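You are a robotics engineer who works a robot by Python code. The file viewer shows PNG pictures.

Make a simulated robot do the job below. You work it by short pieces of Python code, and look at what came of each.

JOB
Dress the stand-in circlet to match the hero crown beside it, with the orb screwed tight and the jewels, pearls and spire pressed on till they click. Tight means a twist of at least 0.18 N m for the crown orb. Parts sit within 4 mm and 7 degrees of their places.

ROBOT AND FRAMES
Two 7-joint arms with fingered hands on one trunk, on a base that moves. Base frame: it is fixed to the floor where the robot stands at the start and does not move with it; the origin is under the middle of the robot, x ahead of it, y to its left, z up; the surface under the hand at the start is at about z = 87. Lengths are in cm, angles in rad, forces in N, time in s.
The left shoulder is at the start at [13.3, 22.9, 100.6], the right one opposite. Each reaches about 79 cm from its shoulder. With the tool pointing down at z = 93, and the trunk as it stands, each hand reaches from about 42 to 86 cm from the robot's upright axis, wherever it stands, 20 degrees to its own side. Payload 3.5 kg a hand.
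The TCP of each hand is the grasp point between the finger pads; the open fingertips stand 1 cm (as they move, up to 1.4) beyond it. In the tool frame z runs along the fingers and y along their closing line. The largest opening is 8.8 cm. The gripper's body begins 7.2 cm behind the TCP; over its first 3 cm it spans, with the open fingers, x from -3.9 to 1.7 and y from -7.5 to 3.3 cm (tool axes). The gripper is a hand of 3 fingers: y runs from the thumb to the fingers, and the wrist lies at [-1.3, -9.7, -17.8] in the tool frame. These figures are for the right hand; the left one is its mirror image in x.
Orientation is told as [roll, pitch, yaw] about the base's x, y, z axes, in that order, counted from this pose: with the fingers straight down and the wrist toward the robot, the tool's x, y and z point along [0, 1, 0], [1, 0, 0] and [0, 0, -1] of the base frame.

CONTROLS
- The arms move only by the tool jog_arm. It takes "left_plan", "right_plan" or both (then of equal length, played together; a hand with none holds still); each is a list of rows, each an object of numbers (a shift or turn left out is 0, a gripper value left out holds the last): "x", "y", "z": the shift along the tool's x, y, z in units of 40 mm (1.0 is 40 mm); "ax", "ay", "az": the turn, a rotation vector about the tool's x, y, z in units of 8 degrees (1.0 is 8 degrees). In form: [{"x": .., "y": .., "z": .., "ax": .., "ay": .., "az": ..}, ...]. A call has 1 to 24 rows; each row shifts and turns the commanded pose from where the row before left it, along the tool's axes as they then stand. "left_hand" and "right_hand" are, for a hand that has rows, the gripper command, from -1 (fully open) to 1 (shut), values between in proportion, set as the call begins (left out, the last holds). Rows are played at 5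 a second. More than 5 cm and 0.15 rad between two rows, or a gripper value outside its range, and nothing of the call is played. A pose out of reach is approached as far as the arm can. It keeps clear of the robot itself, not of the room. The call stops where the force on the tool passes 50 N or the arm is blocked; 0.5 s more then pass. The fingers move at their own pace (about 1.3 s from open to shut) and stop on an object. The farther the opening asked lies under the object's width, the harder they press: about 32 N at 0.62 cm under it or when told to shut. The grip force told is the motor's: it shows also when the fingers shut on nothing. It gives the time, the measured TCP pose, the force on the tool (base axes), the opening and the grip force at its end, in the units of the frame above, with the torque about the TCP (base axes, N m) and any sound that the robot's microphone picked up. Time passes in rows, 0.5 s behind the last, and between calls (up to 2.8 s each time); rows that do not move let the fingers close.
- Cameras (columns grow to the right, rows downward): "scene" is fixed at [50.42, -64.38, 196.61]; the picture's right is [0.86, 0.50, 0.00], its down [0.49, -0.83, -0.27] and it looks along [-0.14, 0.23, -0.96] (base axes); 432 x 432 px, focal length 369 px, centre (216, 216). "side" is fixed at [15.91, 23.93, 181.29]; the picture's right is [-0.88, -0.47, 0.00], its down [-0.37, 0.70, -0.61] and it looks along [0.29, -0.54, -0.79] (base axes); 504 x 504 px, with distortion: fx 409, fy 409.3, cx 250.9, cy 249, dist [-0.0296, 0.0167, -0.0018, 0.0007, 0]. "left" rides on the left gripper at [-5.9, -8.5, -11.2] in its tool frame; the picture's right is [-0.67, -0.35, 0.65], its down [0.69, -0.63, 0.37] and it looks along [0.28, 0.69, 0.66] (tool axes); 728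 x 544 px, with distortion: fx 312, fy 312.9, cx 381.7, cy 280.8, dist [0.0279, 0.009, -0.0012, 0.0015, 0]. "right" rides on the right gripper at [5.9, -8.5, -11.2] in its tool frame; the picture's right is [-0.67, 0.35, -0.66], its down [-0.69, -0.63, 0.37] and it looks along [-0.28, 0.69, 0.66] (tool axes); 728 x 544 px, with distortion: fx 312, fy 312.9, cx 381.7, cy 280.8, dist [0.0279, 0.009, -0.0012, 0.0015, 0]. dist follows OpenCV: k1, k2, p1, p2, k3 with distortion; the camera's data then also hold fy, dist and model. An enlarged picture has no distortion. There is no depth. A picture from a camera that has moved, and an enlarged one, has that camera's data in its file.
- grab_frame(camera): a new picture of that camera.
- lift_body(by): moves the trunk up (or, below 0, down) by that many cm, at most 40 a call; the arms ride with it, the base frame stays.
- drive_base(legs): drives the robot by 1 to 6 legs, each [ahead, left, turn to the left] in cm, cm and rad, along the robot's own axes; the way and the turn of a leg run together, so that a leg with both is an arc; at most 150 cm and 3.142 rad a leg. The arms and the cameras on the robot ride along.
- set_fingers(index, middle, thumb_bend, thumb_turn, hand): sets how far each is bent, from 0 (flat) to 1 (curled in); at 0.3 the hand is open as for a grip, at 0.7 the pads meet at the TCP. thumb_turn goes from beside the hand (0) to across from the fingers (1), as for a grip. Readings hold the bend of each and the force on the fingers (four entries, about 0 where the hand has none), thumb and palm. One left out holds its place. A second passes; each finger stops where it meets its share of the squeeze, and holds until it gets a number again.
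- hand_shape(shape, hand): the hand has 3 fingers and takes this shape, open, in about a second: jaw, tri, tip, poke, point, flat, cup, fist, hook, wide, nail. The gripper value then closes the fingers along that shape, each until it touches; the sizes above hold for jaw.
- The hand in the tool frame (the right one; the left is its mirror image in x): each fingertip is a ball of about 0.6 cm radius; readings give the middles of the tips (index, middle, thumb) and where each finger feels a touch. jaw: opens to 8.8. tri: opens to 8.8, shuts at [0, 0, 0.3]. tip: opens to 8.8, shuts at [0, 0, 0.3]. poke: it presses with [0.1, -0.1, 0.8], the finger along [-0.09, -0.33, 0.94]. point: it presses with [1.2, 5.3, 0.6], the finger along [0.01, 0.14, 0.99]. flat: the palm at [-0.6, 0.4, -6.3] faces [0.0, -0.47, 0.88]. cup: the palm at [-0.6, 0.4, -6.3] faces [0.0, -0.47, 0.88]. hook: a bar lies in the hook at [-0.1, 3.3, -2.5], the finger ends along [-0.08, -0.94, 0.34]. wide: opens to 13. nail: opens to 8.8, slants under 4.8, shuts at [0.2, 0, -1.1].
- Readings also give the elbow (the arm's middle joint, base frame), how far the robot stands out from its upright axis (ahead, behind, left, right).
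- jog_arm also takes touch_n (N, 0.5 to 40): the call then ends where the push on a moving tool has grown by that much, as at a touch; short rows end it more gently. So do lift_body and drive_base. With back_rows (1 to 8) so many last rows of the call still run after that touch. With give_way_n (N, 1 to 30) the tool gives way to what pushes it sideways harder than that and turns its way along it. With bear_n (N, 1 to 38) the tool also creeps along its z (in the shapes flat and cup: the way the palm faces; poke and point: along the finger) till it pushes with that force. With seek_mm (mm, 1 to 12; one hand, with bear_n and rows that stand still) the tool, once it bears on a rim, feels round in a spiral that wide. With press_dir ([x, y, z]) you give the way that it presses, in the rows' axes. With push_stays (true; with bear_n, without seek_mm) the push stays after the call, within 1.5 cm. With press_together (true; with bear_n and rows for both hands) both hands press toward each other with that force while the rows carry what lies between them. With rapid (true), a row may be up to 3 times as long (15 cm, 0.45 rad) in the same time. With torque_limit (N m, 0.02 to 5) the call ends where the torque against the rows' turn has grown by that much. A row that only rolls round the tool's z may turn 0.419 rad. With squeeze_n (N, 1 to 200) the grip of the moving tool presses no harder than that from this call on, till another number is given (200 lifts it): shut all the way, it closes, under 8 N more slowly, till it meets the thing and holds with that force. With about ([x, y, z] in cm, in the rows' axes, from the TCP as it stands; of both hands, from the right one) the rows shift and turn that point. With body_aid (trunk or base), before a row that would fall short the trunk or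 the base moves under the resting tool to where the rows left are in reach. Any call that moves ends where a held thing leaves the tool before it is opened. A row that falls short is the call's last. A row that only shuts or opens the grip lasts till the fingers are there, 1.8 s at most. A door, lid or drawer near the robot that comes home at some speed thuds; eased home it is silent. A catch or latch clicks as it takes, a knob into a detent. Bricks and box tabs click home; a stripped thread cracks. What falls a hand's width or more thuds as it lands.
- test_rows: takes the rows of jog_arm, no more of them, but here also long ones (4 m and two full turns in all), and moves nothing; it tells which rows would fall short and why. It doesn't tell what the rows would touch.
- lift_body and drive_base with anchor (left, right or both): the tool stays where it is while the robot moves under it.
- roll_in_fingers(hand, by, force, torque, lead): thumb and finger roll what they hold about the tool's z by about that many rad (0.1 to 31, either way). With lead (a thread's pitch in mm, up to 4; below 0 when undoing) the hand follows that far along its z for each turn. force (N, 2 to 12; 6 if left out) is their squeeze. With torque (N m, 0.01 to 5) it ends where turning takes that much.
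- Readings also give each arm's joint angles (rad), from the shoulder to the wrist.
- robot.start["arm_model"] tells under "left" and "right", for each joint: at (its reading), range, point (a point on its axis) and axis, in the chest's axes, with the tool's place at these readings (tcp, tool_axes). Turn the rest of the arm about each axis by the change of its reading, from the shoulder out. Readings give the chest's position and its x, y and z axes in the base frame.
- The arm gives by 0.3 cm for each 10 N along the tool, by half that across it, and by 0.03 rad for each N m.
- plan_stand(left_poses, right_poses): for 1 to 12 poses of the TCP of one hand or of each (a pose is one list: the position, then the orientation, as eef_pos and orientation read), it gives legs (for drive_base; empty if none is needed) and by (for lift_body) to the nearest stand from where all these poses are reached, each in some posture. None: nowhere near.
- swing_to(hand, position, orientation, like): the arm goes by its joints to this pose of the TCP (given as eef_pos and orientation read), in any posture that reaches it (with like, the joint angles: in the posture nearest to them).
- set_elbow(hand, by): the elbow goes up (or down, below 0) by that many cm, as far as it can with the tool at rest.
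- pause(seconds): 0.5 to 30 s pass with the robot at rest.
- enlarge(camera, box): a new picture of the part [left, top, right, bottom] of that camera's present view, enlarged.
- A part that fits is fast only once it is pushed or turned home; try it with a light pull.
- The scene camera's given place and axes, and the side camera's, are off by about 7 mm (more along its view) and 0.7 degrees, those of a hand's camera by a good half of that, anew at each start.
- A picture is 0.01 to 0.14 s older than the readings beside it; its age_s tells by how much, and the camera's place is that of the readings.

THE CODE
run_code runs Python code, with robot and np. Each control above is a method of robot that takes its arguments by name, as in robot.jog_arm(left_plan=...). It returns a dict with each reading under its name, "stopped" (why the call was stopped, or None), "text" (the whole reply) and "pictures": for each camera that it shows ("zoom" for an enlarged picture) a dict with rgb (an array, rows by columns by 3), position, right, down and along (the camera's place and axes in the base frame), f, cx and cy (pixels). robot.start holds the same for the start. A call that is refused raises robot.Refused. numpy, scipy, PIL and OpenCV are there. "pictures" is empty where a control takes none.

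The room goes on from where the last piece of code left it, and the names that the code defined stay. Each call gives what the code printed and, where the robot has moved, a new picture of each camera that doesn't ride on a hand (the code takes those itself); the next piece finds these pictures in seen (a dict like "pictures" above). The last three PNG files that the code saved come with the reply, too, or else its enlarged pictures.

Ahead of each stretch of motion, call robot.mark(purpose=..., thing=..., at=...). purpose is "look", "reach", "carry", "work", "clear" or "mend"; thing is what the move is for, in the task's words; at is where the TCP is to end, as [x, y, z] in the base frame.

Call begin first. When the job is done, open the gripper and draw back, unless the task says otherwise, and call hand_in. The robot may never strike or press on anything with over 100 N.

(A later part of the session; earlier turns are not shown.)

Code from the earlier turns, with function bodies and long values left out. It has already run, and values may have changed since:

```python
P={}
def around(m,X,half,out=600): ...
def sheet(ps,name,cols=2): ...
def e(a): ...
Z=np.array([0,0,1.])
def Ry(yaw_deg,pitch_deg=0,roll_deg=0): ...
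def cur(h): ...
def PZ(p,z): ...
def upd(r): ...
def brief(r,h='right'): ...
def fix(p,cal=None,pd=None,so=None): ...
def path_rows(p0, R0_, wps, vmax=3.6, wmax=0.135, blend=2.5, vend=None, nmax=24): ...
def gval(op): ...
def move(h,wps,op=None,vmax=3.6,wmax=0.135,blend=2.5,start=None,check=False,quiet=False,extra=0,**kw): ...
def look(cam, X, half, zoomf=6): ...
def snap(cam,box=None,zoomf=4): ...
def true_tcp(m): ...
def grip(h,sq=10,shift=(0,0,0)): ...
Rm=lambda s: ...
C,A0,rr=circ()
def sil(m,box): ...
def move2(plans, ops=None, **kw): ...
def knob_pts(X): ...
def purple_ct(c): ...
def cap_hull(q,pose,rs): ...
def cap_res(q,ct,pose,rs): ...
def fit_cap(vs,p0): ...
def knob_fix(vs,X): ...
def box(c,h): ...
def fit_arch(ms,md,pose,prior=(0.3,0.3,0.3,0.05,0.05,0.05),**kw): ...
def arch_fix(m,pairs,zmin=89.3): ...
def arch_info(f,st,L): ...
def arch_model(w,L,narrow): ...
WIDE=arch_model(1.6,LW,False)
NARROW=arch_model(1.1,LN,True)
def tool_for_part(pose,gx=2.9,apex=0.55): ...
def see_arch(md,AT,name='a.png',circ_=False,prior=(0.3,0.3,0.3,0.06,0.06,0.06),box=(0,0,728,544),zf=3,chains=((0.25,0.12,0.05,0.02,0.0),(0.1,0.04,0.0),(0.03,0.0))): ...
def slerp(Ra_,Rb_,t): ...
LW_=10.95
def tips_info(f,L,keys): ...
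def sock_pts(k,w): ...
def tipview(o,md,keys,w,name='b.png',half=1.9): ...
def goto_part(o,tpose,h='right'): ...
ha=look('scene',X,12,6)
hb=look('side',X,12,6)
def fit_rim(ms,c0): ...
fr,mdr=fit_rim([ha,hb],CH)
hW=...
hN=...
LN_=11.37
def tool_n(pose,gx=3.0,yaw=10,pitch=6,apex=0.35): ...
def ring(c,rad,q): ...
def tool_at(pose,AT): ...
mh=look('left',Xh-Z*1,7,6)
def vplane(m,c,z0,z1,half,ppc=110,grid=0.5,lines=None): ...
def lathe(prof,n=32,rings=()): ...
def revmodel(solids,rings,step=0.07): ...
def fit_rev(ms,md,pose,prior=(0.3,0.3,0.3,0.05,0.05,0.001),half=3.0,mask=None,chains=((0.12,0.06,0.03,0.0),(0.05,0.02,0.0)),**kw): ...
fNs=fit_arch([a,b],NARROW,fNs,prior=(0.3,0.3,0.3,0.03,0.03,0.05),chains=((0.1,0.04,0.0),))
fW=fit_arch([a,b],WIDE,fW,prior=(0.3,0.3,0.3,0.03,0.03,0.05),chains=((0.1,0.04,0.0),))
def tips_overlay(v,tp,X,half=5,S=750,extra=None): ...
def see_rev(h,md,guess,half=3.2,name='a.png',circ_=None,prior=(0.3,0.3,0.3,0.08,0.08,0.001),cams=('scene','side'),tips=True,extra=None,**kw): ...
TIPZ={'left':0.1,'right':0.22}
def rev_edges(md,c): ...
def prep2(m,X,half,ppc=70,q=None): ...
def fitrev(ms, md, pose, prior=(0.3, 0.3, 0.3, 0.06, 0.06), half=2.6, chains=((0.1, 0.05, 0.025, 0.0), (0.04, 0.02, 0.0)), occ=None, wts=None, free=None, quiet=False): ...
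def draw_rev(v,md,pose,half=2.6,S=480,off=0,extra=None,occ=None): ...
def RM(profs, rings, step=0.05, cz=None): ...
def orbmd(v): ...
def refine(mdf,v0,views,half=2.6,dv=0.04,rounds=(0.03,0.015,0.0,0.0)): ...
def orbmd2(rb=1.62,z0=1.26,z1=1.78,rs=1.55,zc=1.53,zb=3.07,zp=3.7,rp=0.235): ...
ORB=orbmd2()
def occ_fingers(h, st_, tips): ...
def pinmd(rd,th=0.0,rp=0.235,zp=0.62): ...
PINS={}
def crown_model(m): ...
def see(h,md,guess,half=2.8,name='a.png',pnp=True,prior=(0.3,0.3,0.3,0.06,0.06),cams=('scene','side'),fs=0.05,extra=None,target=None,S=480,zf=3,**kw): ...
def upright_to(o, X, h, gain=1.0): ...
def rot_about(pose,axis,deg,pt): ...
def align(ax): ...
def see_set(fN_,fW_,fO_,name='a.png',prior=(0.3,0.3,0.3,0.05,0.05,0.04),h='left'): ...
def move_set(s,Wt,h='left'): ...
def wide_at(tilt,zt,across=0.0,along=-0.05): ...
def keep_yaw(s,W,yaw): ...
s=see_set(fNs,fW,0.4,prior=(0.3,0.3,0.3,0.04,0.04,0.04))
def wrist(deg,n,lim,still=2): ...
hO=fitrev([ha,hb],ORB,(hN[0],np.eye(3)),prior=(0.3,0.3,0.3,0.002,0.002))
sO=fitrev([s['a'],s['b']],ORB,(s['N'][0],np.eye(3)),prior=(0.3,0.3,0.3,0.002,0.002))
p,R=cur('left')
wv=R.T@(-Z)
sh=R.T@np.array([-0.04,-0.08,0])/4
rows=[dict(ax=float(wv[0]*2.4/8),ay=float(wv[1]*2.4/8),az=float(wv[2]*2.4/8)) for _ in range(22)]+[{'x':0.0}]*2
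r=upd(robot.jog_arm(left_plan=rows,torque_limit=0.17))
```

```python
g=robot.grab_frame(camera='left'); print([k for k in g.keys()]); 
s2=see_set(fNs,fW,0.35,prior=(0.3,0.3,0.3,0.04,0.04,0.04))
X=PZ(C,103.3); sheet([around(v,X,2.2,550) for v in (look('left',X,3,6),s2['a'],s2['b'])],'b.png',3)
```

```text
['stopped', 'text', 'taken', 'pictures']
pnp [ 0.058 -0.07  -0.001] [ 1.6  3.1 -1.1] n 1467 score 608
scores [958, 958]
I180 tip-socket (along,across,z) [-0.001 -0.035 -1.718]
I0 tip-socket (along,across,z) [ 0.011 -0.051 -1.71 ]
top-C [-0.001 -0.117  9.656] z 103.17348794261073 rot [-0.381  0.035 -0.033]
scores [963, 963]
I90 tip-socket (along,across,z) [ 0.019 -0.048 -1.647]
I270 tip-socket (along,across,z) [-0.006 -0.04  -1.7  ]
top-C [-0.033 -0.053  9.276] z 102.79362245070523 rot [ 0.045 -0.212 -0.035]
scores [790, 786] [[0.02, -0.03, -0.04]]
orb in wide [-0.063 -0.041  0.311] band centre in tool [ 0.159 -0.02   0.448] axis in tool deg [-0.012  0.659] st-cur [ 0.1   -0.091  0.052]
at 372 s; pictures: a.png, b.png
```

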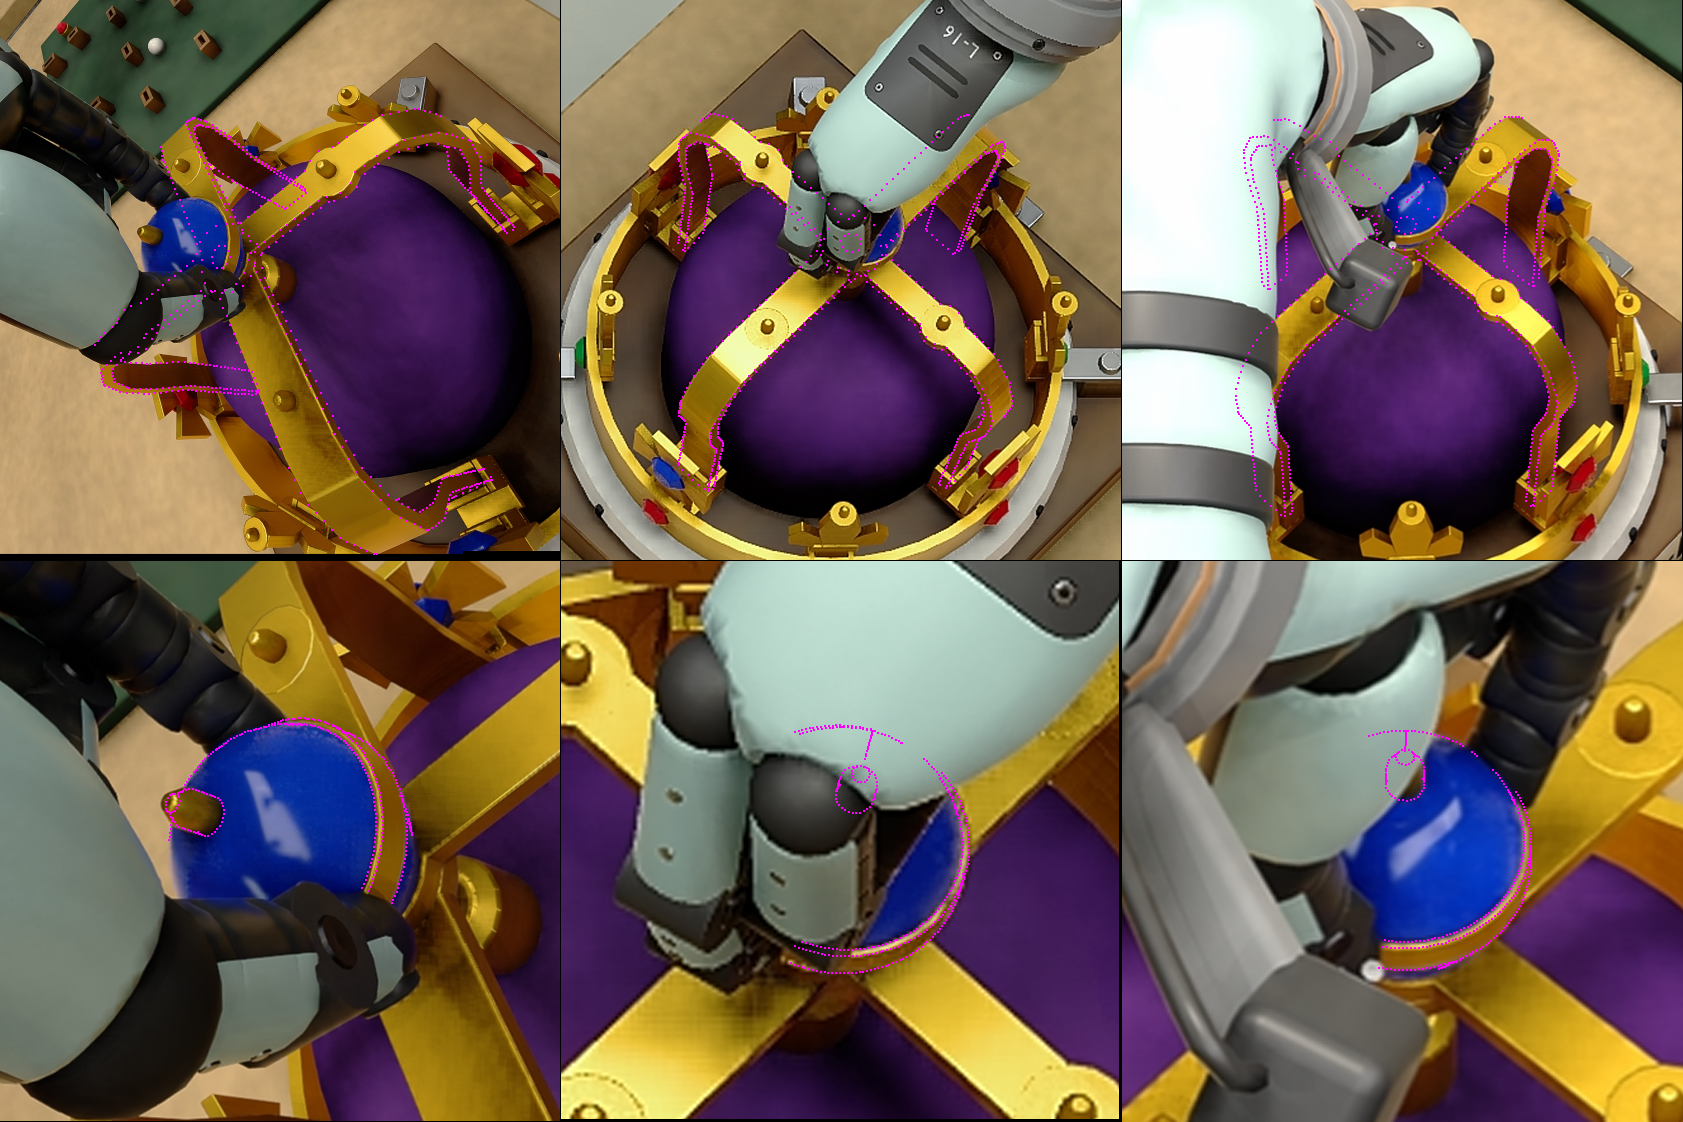

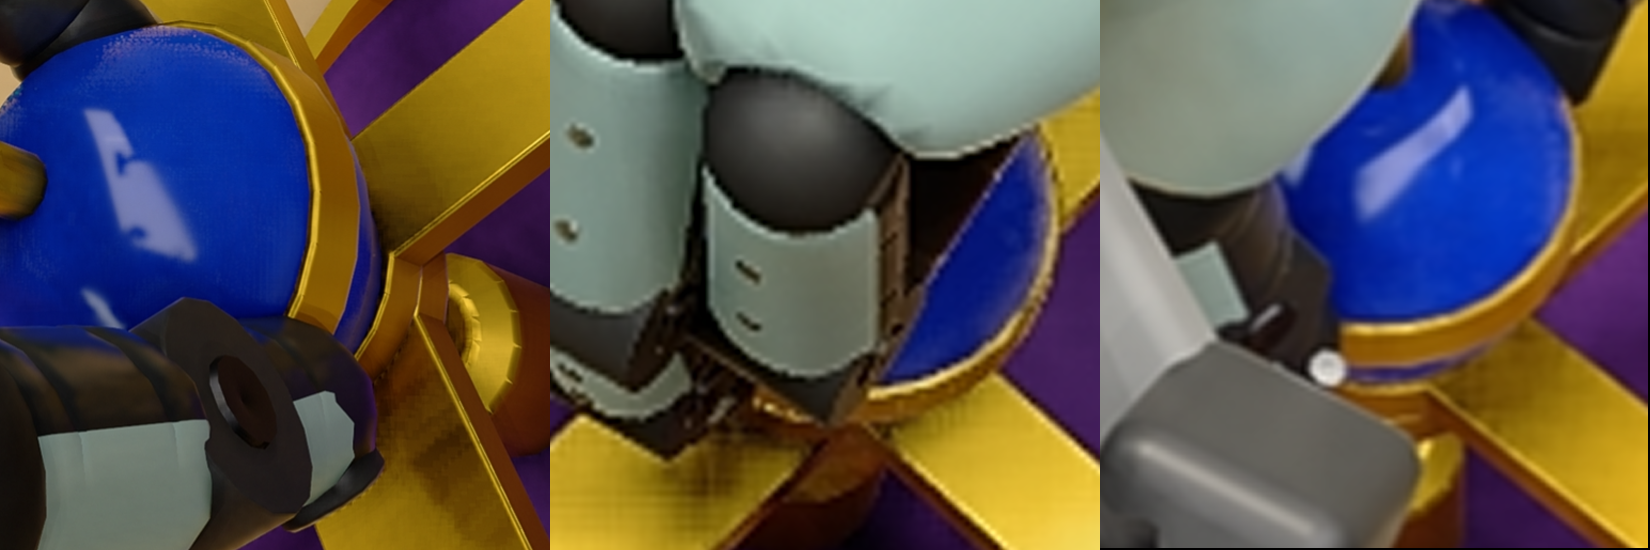

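```python
p,R=cur('left'); wv=R.T@(-Z); sh=R.T@np.array([0.0,0.07,0])/4
rows=[dict(ax=float(wv[0]*2.4/8),ay=float(wv[1]*2.4/8),az=float(wv[2]*2.4/8)) for _ in range(22)]+[{'x':0.0}]*2
rows[0].update(x=float(sh[0]),y=float(sh[1]),z=float(sh[2]))
print(robot.test_rows(left_plan=rows)['text'][:200])
r=upd(robot.jog_arm(left_plan=rows,torque_limit=0.15)); brief(r,'left'); print(r['left_fingertips'],r['left_finger forces'])
```

```text
every row is in reach
left fingertips at the last pose, as now bent (base frame): [[38.7, -22.6, 104.6], [40.8, -22.4, 109.8], [41.8, -21.0, 104.7]]
t 377.5 stopped: stopped in row 18 (left hand): the torque grew by the amount asked; the commanded pose is now the measured one | pos [40.23, -21.63, 105.03] rpy [  -0.06   -0.52 -141.86] F [1.0, 2.5, 1.0] T [0.04, -0.03, 0.22] open 2.11 grip 29.8
    left_touch : [[-0.04, 1.42, 0.32], None, [0.03, -1.57, 0.36]]
    left joints allow a turn about the tool's z of : [1.047, -2.618]
    stopped in row 18 (left hand) : the torque grew by the amount asked; the commanded pose is now the measured one
[[-0.16, 1.58, 0.32], [0.68, -0.24, -4.91], [-0.17, -1.88, 0.21]] [26.6, 0.0, 0.0, 0.0, 31.7, 0.0]
at 377 s; pictures: scene, side
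```

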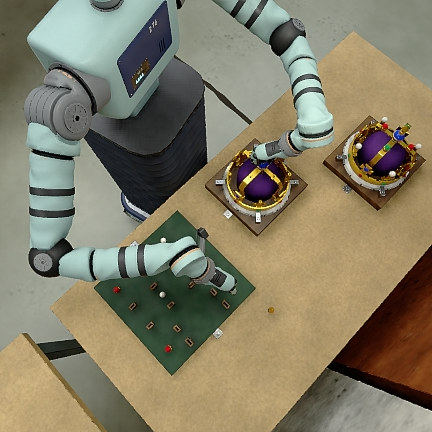

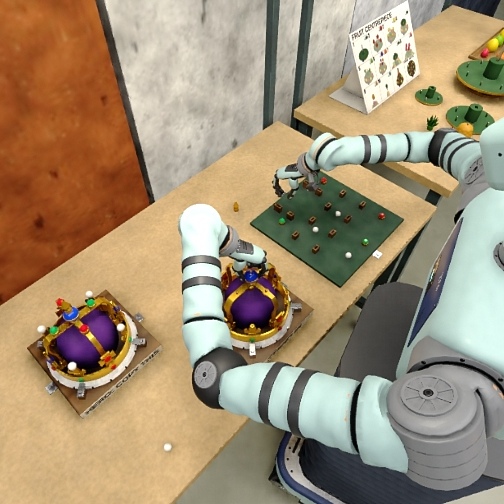

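```python
r=wrist(0.7,3,0.08,still=2)
T=[r['left_wrist_torque'][2]]
for i in range(2):
    r=upd(robot.pause(seconds=0.5)); T.append(r['left_wrist_torque'][2])
print(T, r['text'][-200:])
```

```text
t 378.5 stopped: None | pos [40.21, -21.66, 105.07] rpy [   0.23   -0.34 -143.76] F [1.3, 2.5, 0.9] T [0.02, -0.02, 0.26] open 2.11 grip 30.5
    left_mean force : [1.29, 2.52, 1.1]
    left_touch : [[0.04, 1.38, 0.31], None, [0.02, -1.52, 0.29]]
    right_mean force : [0.07, -0.14, 0.11]
    left joints allow a turn about the tool's z of : [0.873, -2.793]
[[-0.16, 1.58, 0.32], [0.68, -0.24, -4.91], [-0.17, -1.88, 0.21]] [26.3, 0.0, 0.0, 0.1, 31.6, 0.0]
[0.26, 0.27, 0.26] y, heading: [0.01, -21.27, -0.005]
stands out: [54.0, 23.0, 33.8, 56.8]
chest position: [-2.37, -20.96, 130.73]
chest axes: [[0.9998, -0.0039, -0.018], [0.0039, 1.0, 0.0006], [0.018, -0.0006, 0.9998]]
at 380 s; pictures: scene, side
```

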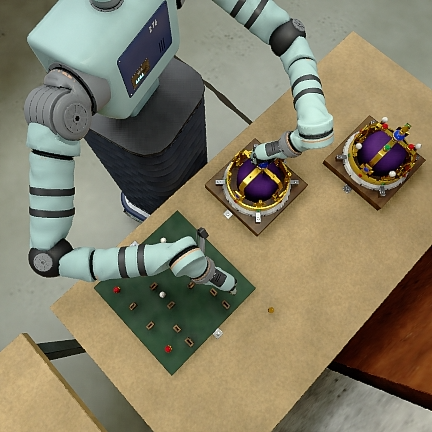

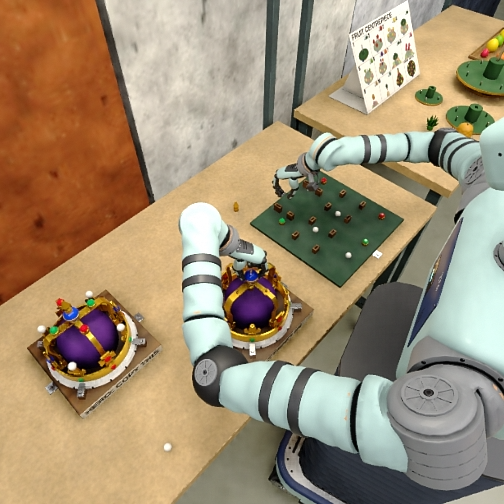

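```python
p,R=cur('left'); pD=P['pD']; print(pD)
RD=Ry(-45); preD=pD+Z*4.5
wps=[(p+Z*4.2,R),(p+np.array([0,8,7.5]),slerp(R,RD,0.3)),(preD+np.array([0,-7,13]),slerp(R,RD,0.85)),(preD+Z*3,RD),(preD,RD)]
rows,poses=path_rows(p,R,wps,3.4,0.135,3); print(len(rows),robot.test_rows(left_plan=rows)['text'][:300])
robot.mark(purpose='clear',thing='orb',at=[float(x) for x in p+Z*5])
r=upd(robot.jog_arm(left_plan=[{'x':0.0}],left_hand=gval(5.0))); brief(r,'left'); print(r['left_fingertips'])
robot.mark(purpose='reach',thing='pearl',at=[float(x) for x in pD+Z*0.35])
r=move('left',wps,vmax=3.4,blend=3,check=True)
r=upd(robot.hand_shape(shape='jaw',hand='left')); print(r['left_fingertips'])
X=PZ(C,100); a=look('scene',X,11.5,6); b=look('side',X,11.5,6)
fNs=fit_arch([a,b],NARROW,fNs,prior=(0.3,0.3,0.3,0.03,0.03,0.05),chains=((0.1,0.04,0.0),)); tips_info(fNs,LN_,('I0','I180'))
fW=fit_arch([a,b],WIDE,fW,prior=(0.3,0.3,0.3,0.03,0.03,0.05),chains=((0.1,0.04,0.0),)); tips_info(fW,LW_,('I90','I270'))
fO=fitrev([a,b],ORB,(fNs[0],np.eye(3)),prior=(0.3,0.3,0.3,0.02,0.02)); print('orb',fO[0],fO[0]-fW[0],np.degrees(fO[1][:2,2]))
sheet([around(v,X,11,700) for v in (a,b)],'a.png',2)
```

```text
[40.852 14.425 86.735]
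19 every row is in reach
left fingertips at the last pose, as now bent (base frame): [[42.1, 13.1, 90.9], [41.4, 14.9, 96.1], [39.6, 15.6, 91.0]]
t 381.0 stopped: None | pos [40.14, -21.99, 104.95] rpy [   0.23   -0.46 -144.1 ] F [0.5, 0.0, 0.5] T [0.04, 0.02, 0.0] open 4.8 grip 0.1
    left_mean force : [-0.08, 1.26, 0.37]
    right_mean force : [-0.06, 0.09, -0.1]
    left joints allow a turn about the tool's z of : [0.873, -2.793]
[[0.07, 3.04, 0.28], [0.7, -0.32, -3.96], [0.02, -3.2, 0.21]]
t 385.8 stopped: None | pos [40.9, 14.51, 91.42] rpy [  0.06   0.29 -45.09] F [0.5, -0.3, -0.8] T [-0.01, -0.02, -0.01] open 4.8 grip 0.0
    left joints allow a turn about the tool's z of : [3.84, -3.665]
   rows 19 err [0.048 0.085 0.185] deg [ 0.24  0.16 -0.09] q [0.12, 1.004, -0.312, 1.66, 1.649, -1.065, -0.368] tips [[0.07, 3.04, 0.28], [0.7, -0.32, -3.96], [0.02, -3.2, 0.21]]
[[-0.45, 4.88, 0.18], [0.89, 4.35, 0.37], [0.06, -5.08, 0.08]]
scores [926]
I180 tip-socket (along,across,z) [-0.018 -0.029 -1.743]
I0 tip-socket (along,across,z) [-0.006 -0.053 -1.743]
top-C [-0.012 -0.037  9.627] z 103.14447374834653 rot [ 0.013  0.006 -0.07 ]
scores [904]
I90 tip-socket (along,across,z) [ 0.068  0.003 -1.685]
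I270 tip-socket (along,across,z) [ 0.044 -0.031 -1.707]
top-C [ 0.04  -0.037  9.254] z 102.77120235577395 rot [ 0.121 -0.087  0.131]
scores [1450, 1450] []
orb [ 40.4   -21.906 103.094] [ 0.025 -0.022  0.323] [-0.528  0.402]
at 387 s; pictures: scene, side, a.png
```

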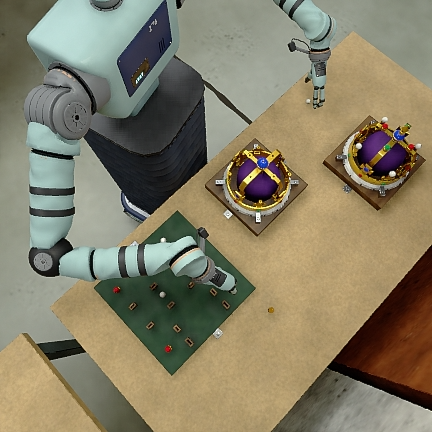

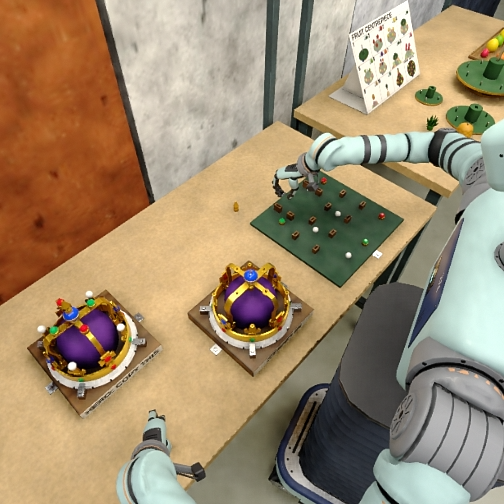

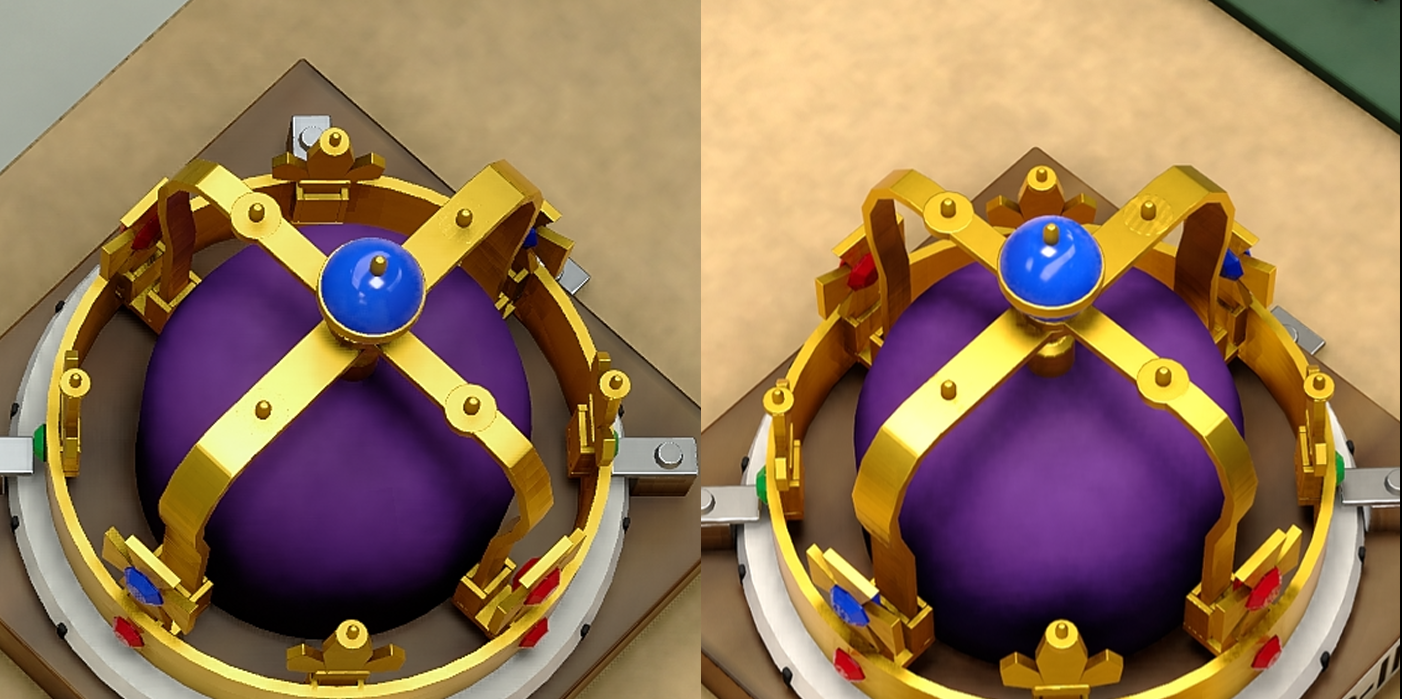

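```python
JP=pinmd(0.77,rp=0.235,zp=0.62); FP=RM([[(0.185,0),(0.185,0.36),(0.09,0.56)]],[(0.19,0.015),(0.094,0.575),(0.5,0.0)],step=0.03,cz=0.2)
def pins(a,b,keys):
    ims=[]
    for k in keys:
        md=FP if k[0]=='p' else JP
        f_=fitrev([a,b],md,(PINS[k],np.eye(3)),prior=(0.2,0.2,0.1,0.001,0.001),half=1.4,quiet=True); print(k,f_[0],'moved',f_[0]-PINS[k],'r %.2f'%np.hypot(*(f_[0]-C)[:2]),round(fitrev.score)); PINS[k]=f_[0]
        ims+=[draw_rev(v,md,f_,1.1,220) for v in (a,b)]
    return ims
ims=pins(a,b,['g-','g+','r+','r-','p45','p135','p225','p315']); sheet(ims,'b.png',8)
ml=look('left',pD,1.8,6); a2=look('scene',pD,2,6); b2=look('side',pD,2,6)
hp=PZ(fr[0]+8.79*e(A0+135),98.2); mh2=look('left',hp,3,6); hj=PZ(fr[0]+4.5*e(A0+180),103.8); mh3=look('left',hj,3,6)
mr=look('right',P['G2b']-Z*0.8,2,6)
sheet([around(ml,pD,1.5,450),around(a2,pD,1.5,450),around(b2,pD,1.5,450),around(mh2,hp,2.5,450),around(mh3,hj,2.5,450),around(mr,P['G2b']-Z*0.8,1.7,450)],'a.png',3)
```

```text
g- [ 39.233 -26.227 102.713] moved [0.056 0.085 0.05 ] r 4.45 356
g+ [ 41.517 -17.548 102.724] moved [0.045 0.083 0.056] r 4.52 343
r+ [ 44.652 -23.091 103.117] moved [ 0.04  -0.024 -0.009] r 4.48 559
r- [ 35.971 -20.8   103.137] moved [ 0.053 -0.038  0.065] r 4.50 572
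p45 [ 47.909 -17.537  97.421] moved [ 0.002  0.004 -0.041] r 8.75 439
p135 [ 36.025 -14.558  97.427] moved [ 0.005 -0.001 -0.03 ] r 8.52 488
p225 [ 32.911 -26.263  97.432] moved [ 0.001  0.013 -0.013] r 8.60 437
p315 [ 44.647 -29.244  97.446] moved [-0.     0.001 -0.004] r 8.51 485
at 387 s; pictures: b.png, a.png
```

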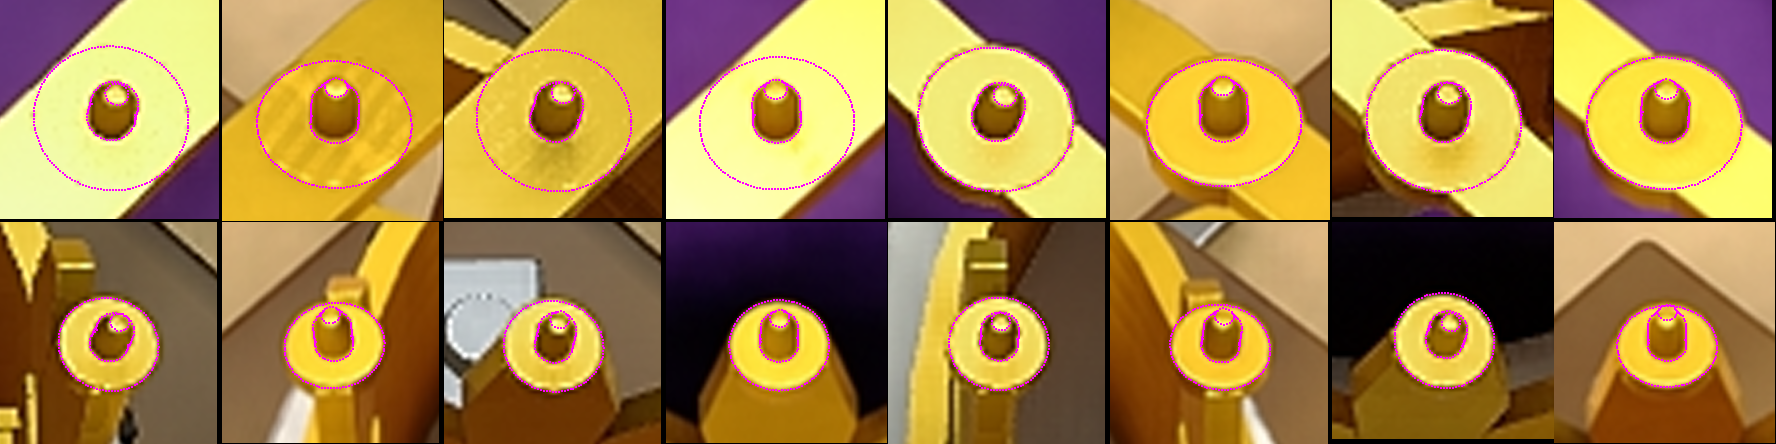

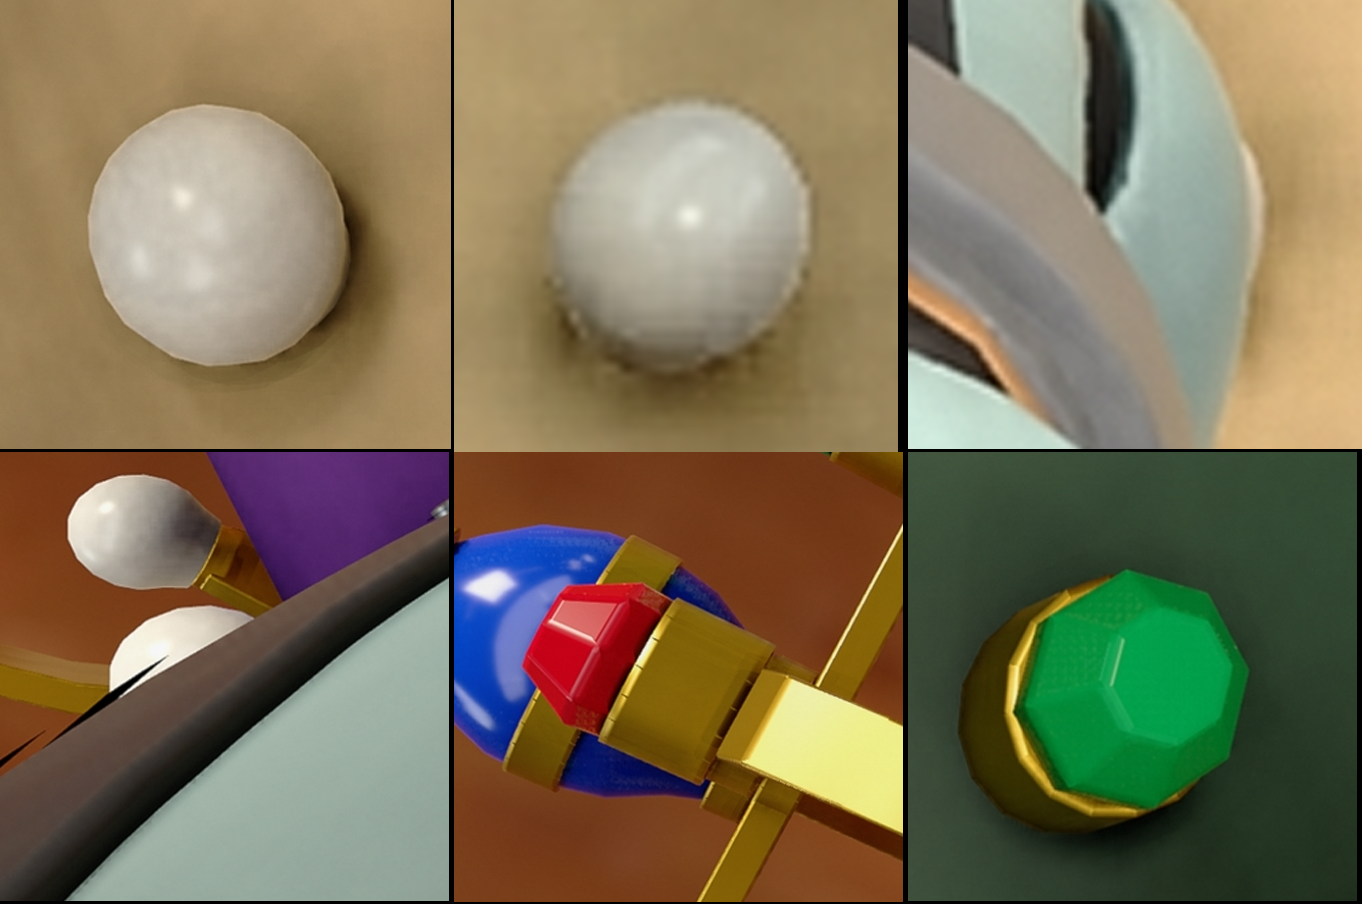

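```python
mL=snap('left',[0,0,728,544],3); print(fix(mL)['position'])
ims=[]
for a_ in (180+45,135,45):
    hp=PZ(fr[0]+8.79*e(A0+a_),98.2)
    try: ims.append(vplane(look('left',hp,2.5,6),hp,96.4,100,1.6,ppc=170,grid=0.25))
    except Exception as ex: print(ex)
ims.append(vplane(mh3,hj,102.2,105.8,1.6,ppc=170,grid=0.25))
hj2=PZ(fr[0]+4.5*e(A0+90),103.5); ims.append(vplane(look('left',hj2,2.5,6),hj2,101.8,105.4,1.6,ppc=170,grid=0.25))
ims.append(vplane(mh,hj,102.2,105.8,1.6,ppc=170,grid=0.25))
sheet(ims,'a.png',3)
```

```text
[ 30.611  16.154 102.585]
at 387 s; pictures: a.png
```

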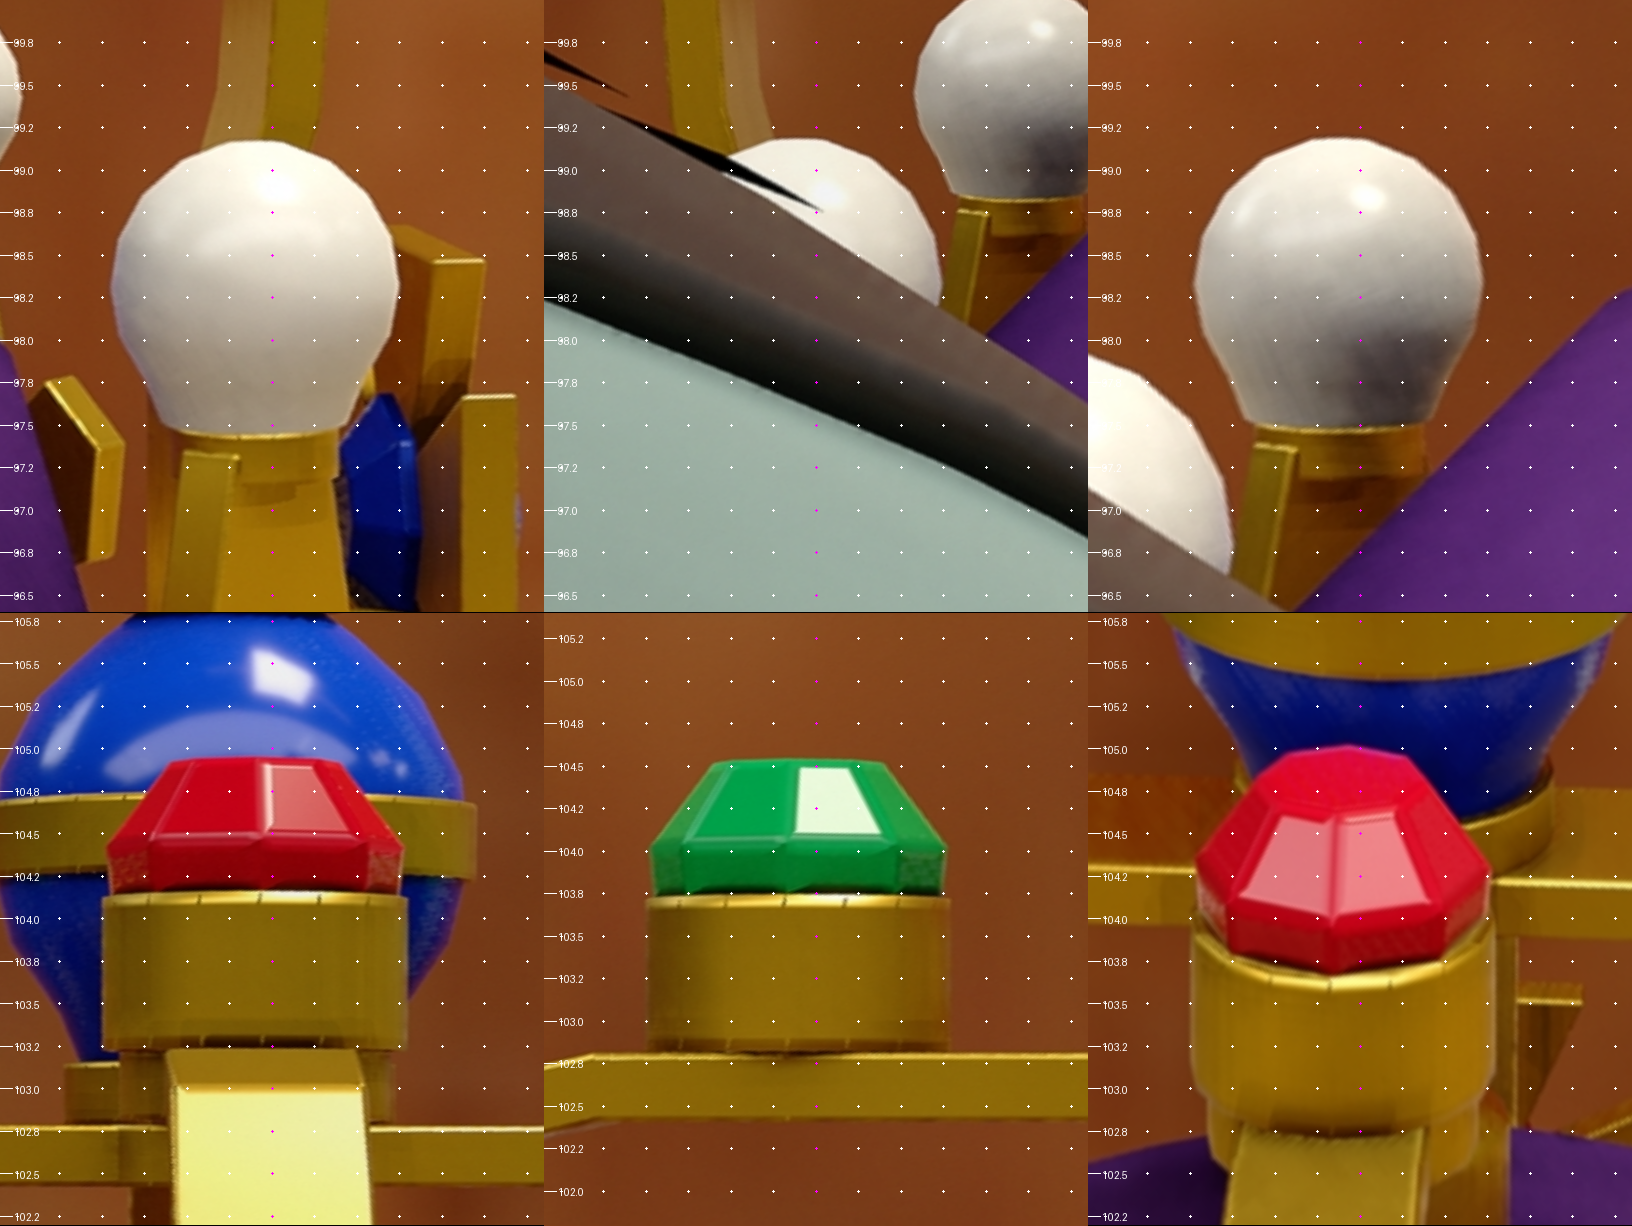

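```python
pp=[(0.55,0),(0.63,0.24)]+[(0.85*np.cos(t),0.82+0.85*np.sin(t)) for t in np.radians([-24,-12,0,12,24,36,48,60,72,84])]
PEARL=RM([pp],[(0.555,0.0)],step=0.035,cz=0.82)
JEWEL=RM([[(0.885,0),(0.885,0.91)]],[(0.89,0.02),(0.89,0.9)],step=0.035,cz=0.8)
JEWEL['parts']+=RM([[(0.82,0.92),(0.82,1.22),(0.47,1.7)]],[(1,0)])['parts']
stl=true_tcp(mL)
fP=fitrev([ml,a2],PEARL,(PZ(pD,85.88),np.eye(3)),prior=(0.3,0.3,0.02,0.002,0.002),half=1.5,free=[(0,0.15)]); of=fitrev.offs; print(fP[0])
sheet([draw_rev(v,PEARL,fP,1.4,400,off=o_) for v,o_ in zip((ml,a2),of)],'b.png',2)
p,R=cur('left'); dp=p-(true_tcp(ml)[0]+of[0]); print(dp)
Rt=Ry(-45); tgt=fP[0]+Z*(0.82+0.45)-Rt@np.array([0.22,0,0])+dp; print(tgt)
r=move('left',[(tgt+Z*1.5,Rt),(tgt,Rt)],op=2.9,vmax=0.9,blend=0.7)
o=see('left',PEARL,fP,half=2.4,pnp=False,cams=('scene',),fs=0.15,prior=(0.1,0.1,0.02,0.002,0.002),zf=4)
```

```text
scores [340, 340] [[-0.15, -0.04, 0.07]]
[40.844 14.436 85.879]
[ 0.187 -0.024 -0.095]
[40.876 14.257 87.054]
t 388.7 stopped: None | pos [40.83, 14.28, 86.86] rpy [ -0.11  -0.23 -45.09] F [0.1, 0.0, 1.7] T [0.05, 0.01, 0.02] open 2.77 grip 0.0
    left_touch : [None, None, [-0.33, -2.36, 1.03]]
    left joints allow a turn about the tool's z of : [3.665, -3.491]
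   rows 7 err [-0.046  0.023 -0.194] deg [-0.24 -0.08 -0.09] q [0.124, 0.911, -0.339, 1.536, 1.625, -1.011, -0.497] tips [[-0.49, 2.0, 0.3], [0.88, 1.98, 0.33], [-0.02, -2.05, 0.14]]
scores [234, 234] [[-0.06, 0.1, 0.16]]
part [41.163 14.31  85.872] tilt deg [-0. -0.] | in tool [0.217 0.248 1.267] tilt [-0.3  0.3] | st-cur [0.002 0.062 0.278]
   tips from part (tool x,y; height) [[-0.71, 1.75, 0.88], [0.66, 1.73, 0.84], [-0.24, -2.3, 1.02]]
at 389 s; pictures: scene, side, b.png, a.png
```

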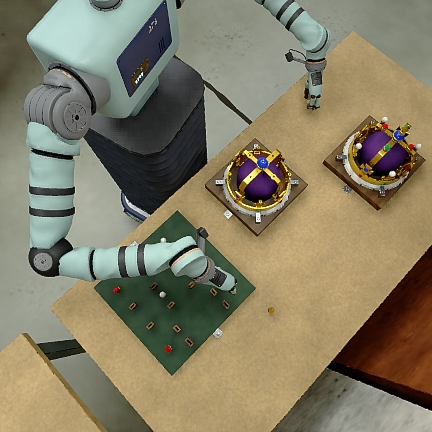

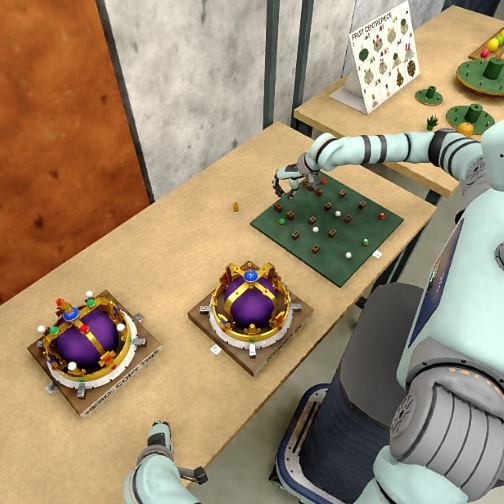

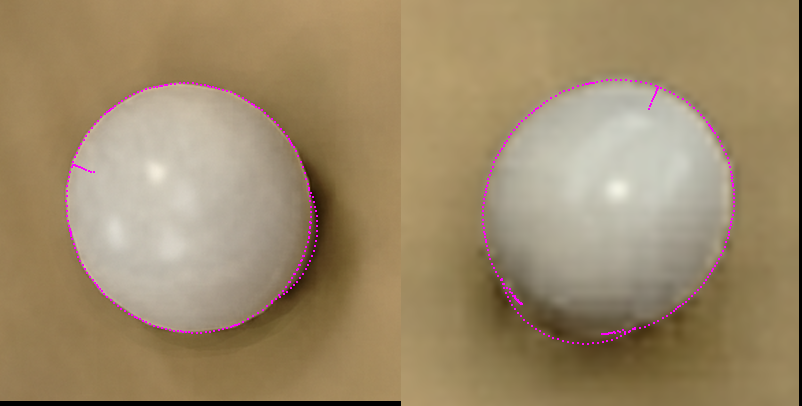

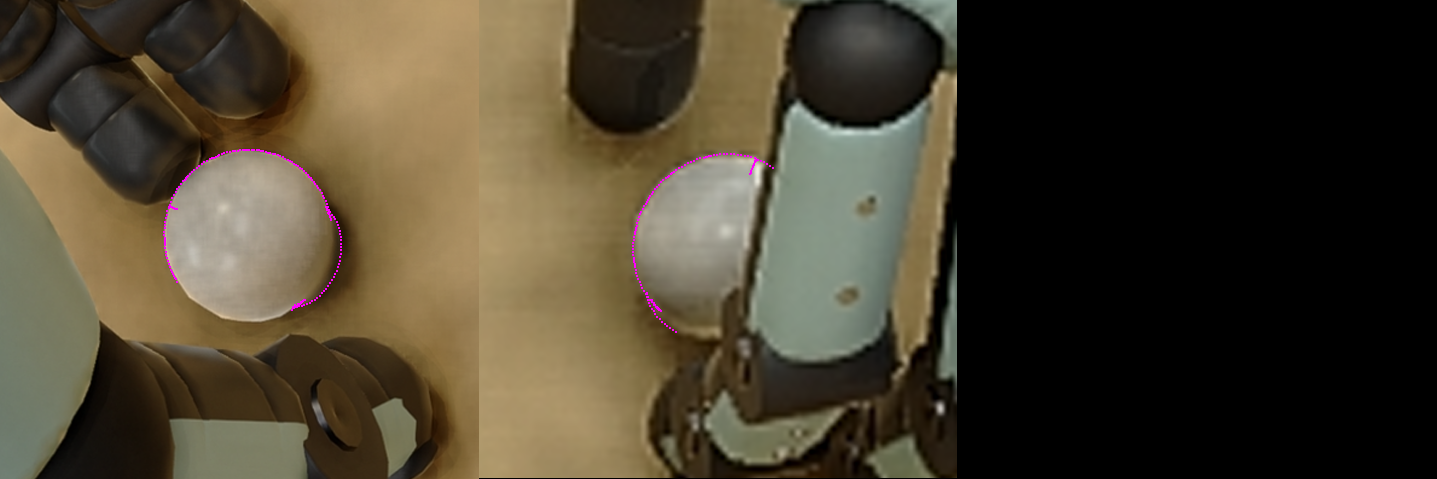

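```python
TIPZ['left']=0.22
r=upd(robot.jog_arm(left_plan=[dict(x=0.0,y=0.28/4,z=-0.15/4)]))
r=grip('left',sq=14)
o=see('left',PEARL,o['f'],half=2.0,pnp=False,cams=('scene',),fs=0.15,prior=(0.2,0.2,0.05,0.05,0.05),zf=4,S=600)
```

```text
grip: F [-0.11, 0.12, 0.27] [0.0, -0.5, -0.1] open 0.78 grip 9.9 ff [6.0, 1.6, 0.1, 0.1, 7.1, 0.1] touch [[-0.29, 0.37, 0.41], [0.72, 0.46, 0.4], [0.1, -0.82, 0.3]] tips [[-0.46, 0.77, 0.43], [0.97, 0.89, 0.28], [-0.01, -1.41, 0.37]] None
scores [160, 171] [[-0.09, -0.0, -0.03]]
part [41.197 14.403 85.892] tilt deg [-2.1  0.6] | in tool [ 0.206 -0.144  1.294] tilt [-1.1 -1.7] | st-cur [-0.069  0.052  0.056]
   tips from part (tool x,y; height) [[-0.67, 0.91, 0.63], [0.76, 1.03, 0.75], [-0.22, -1.27, 0.74]]
at 391 s; pictures: scene, side, a.png
```

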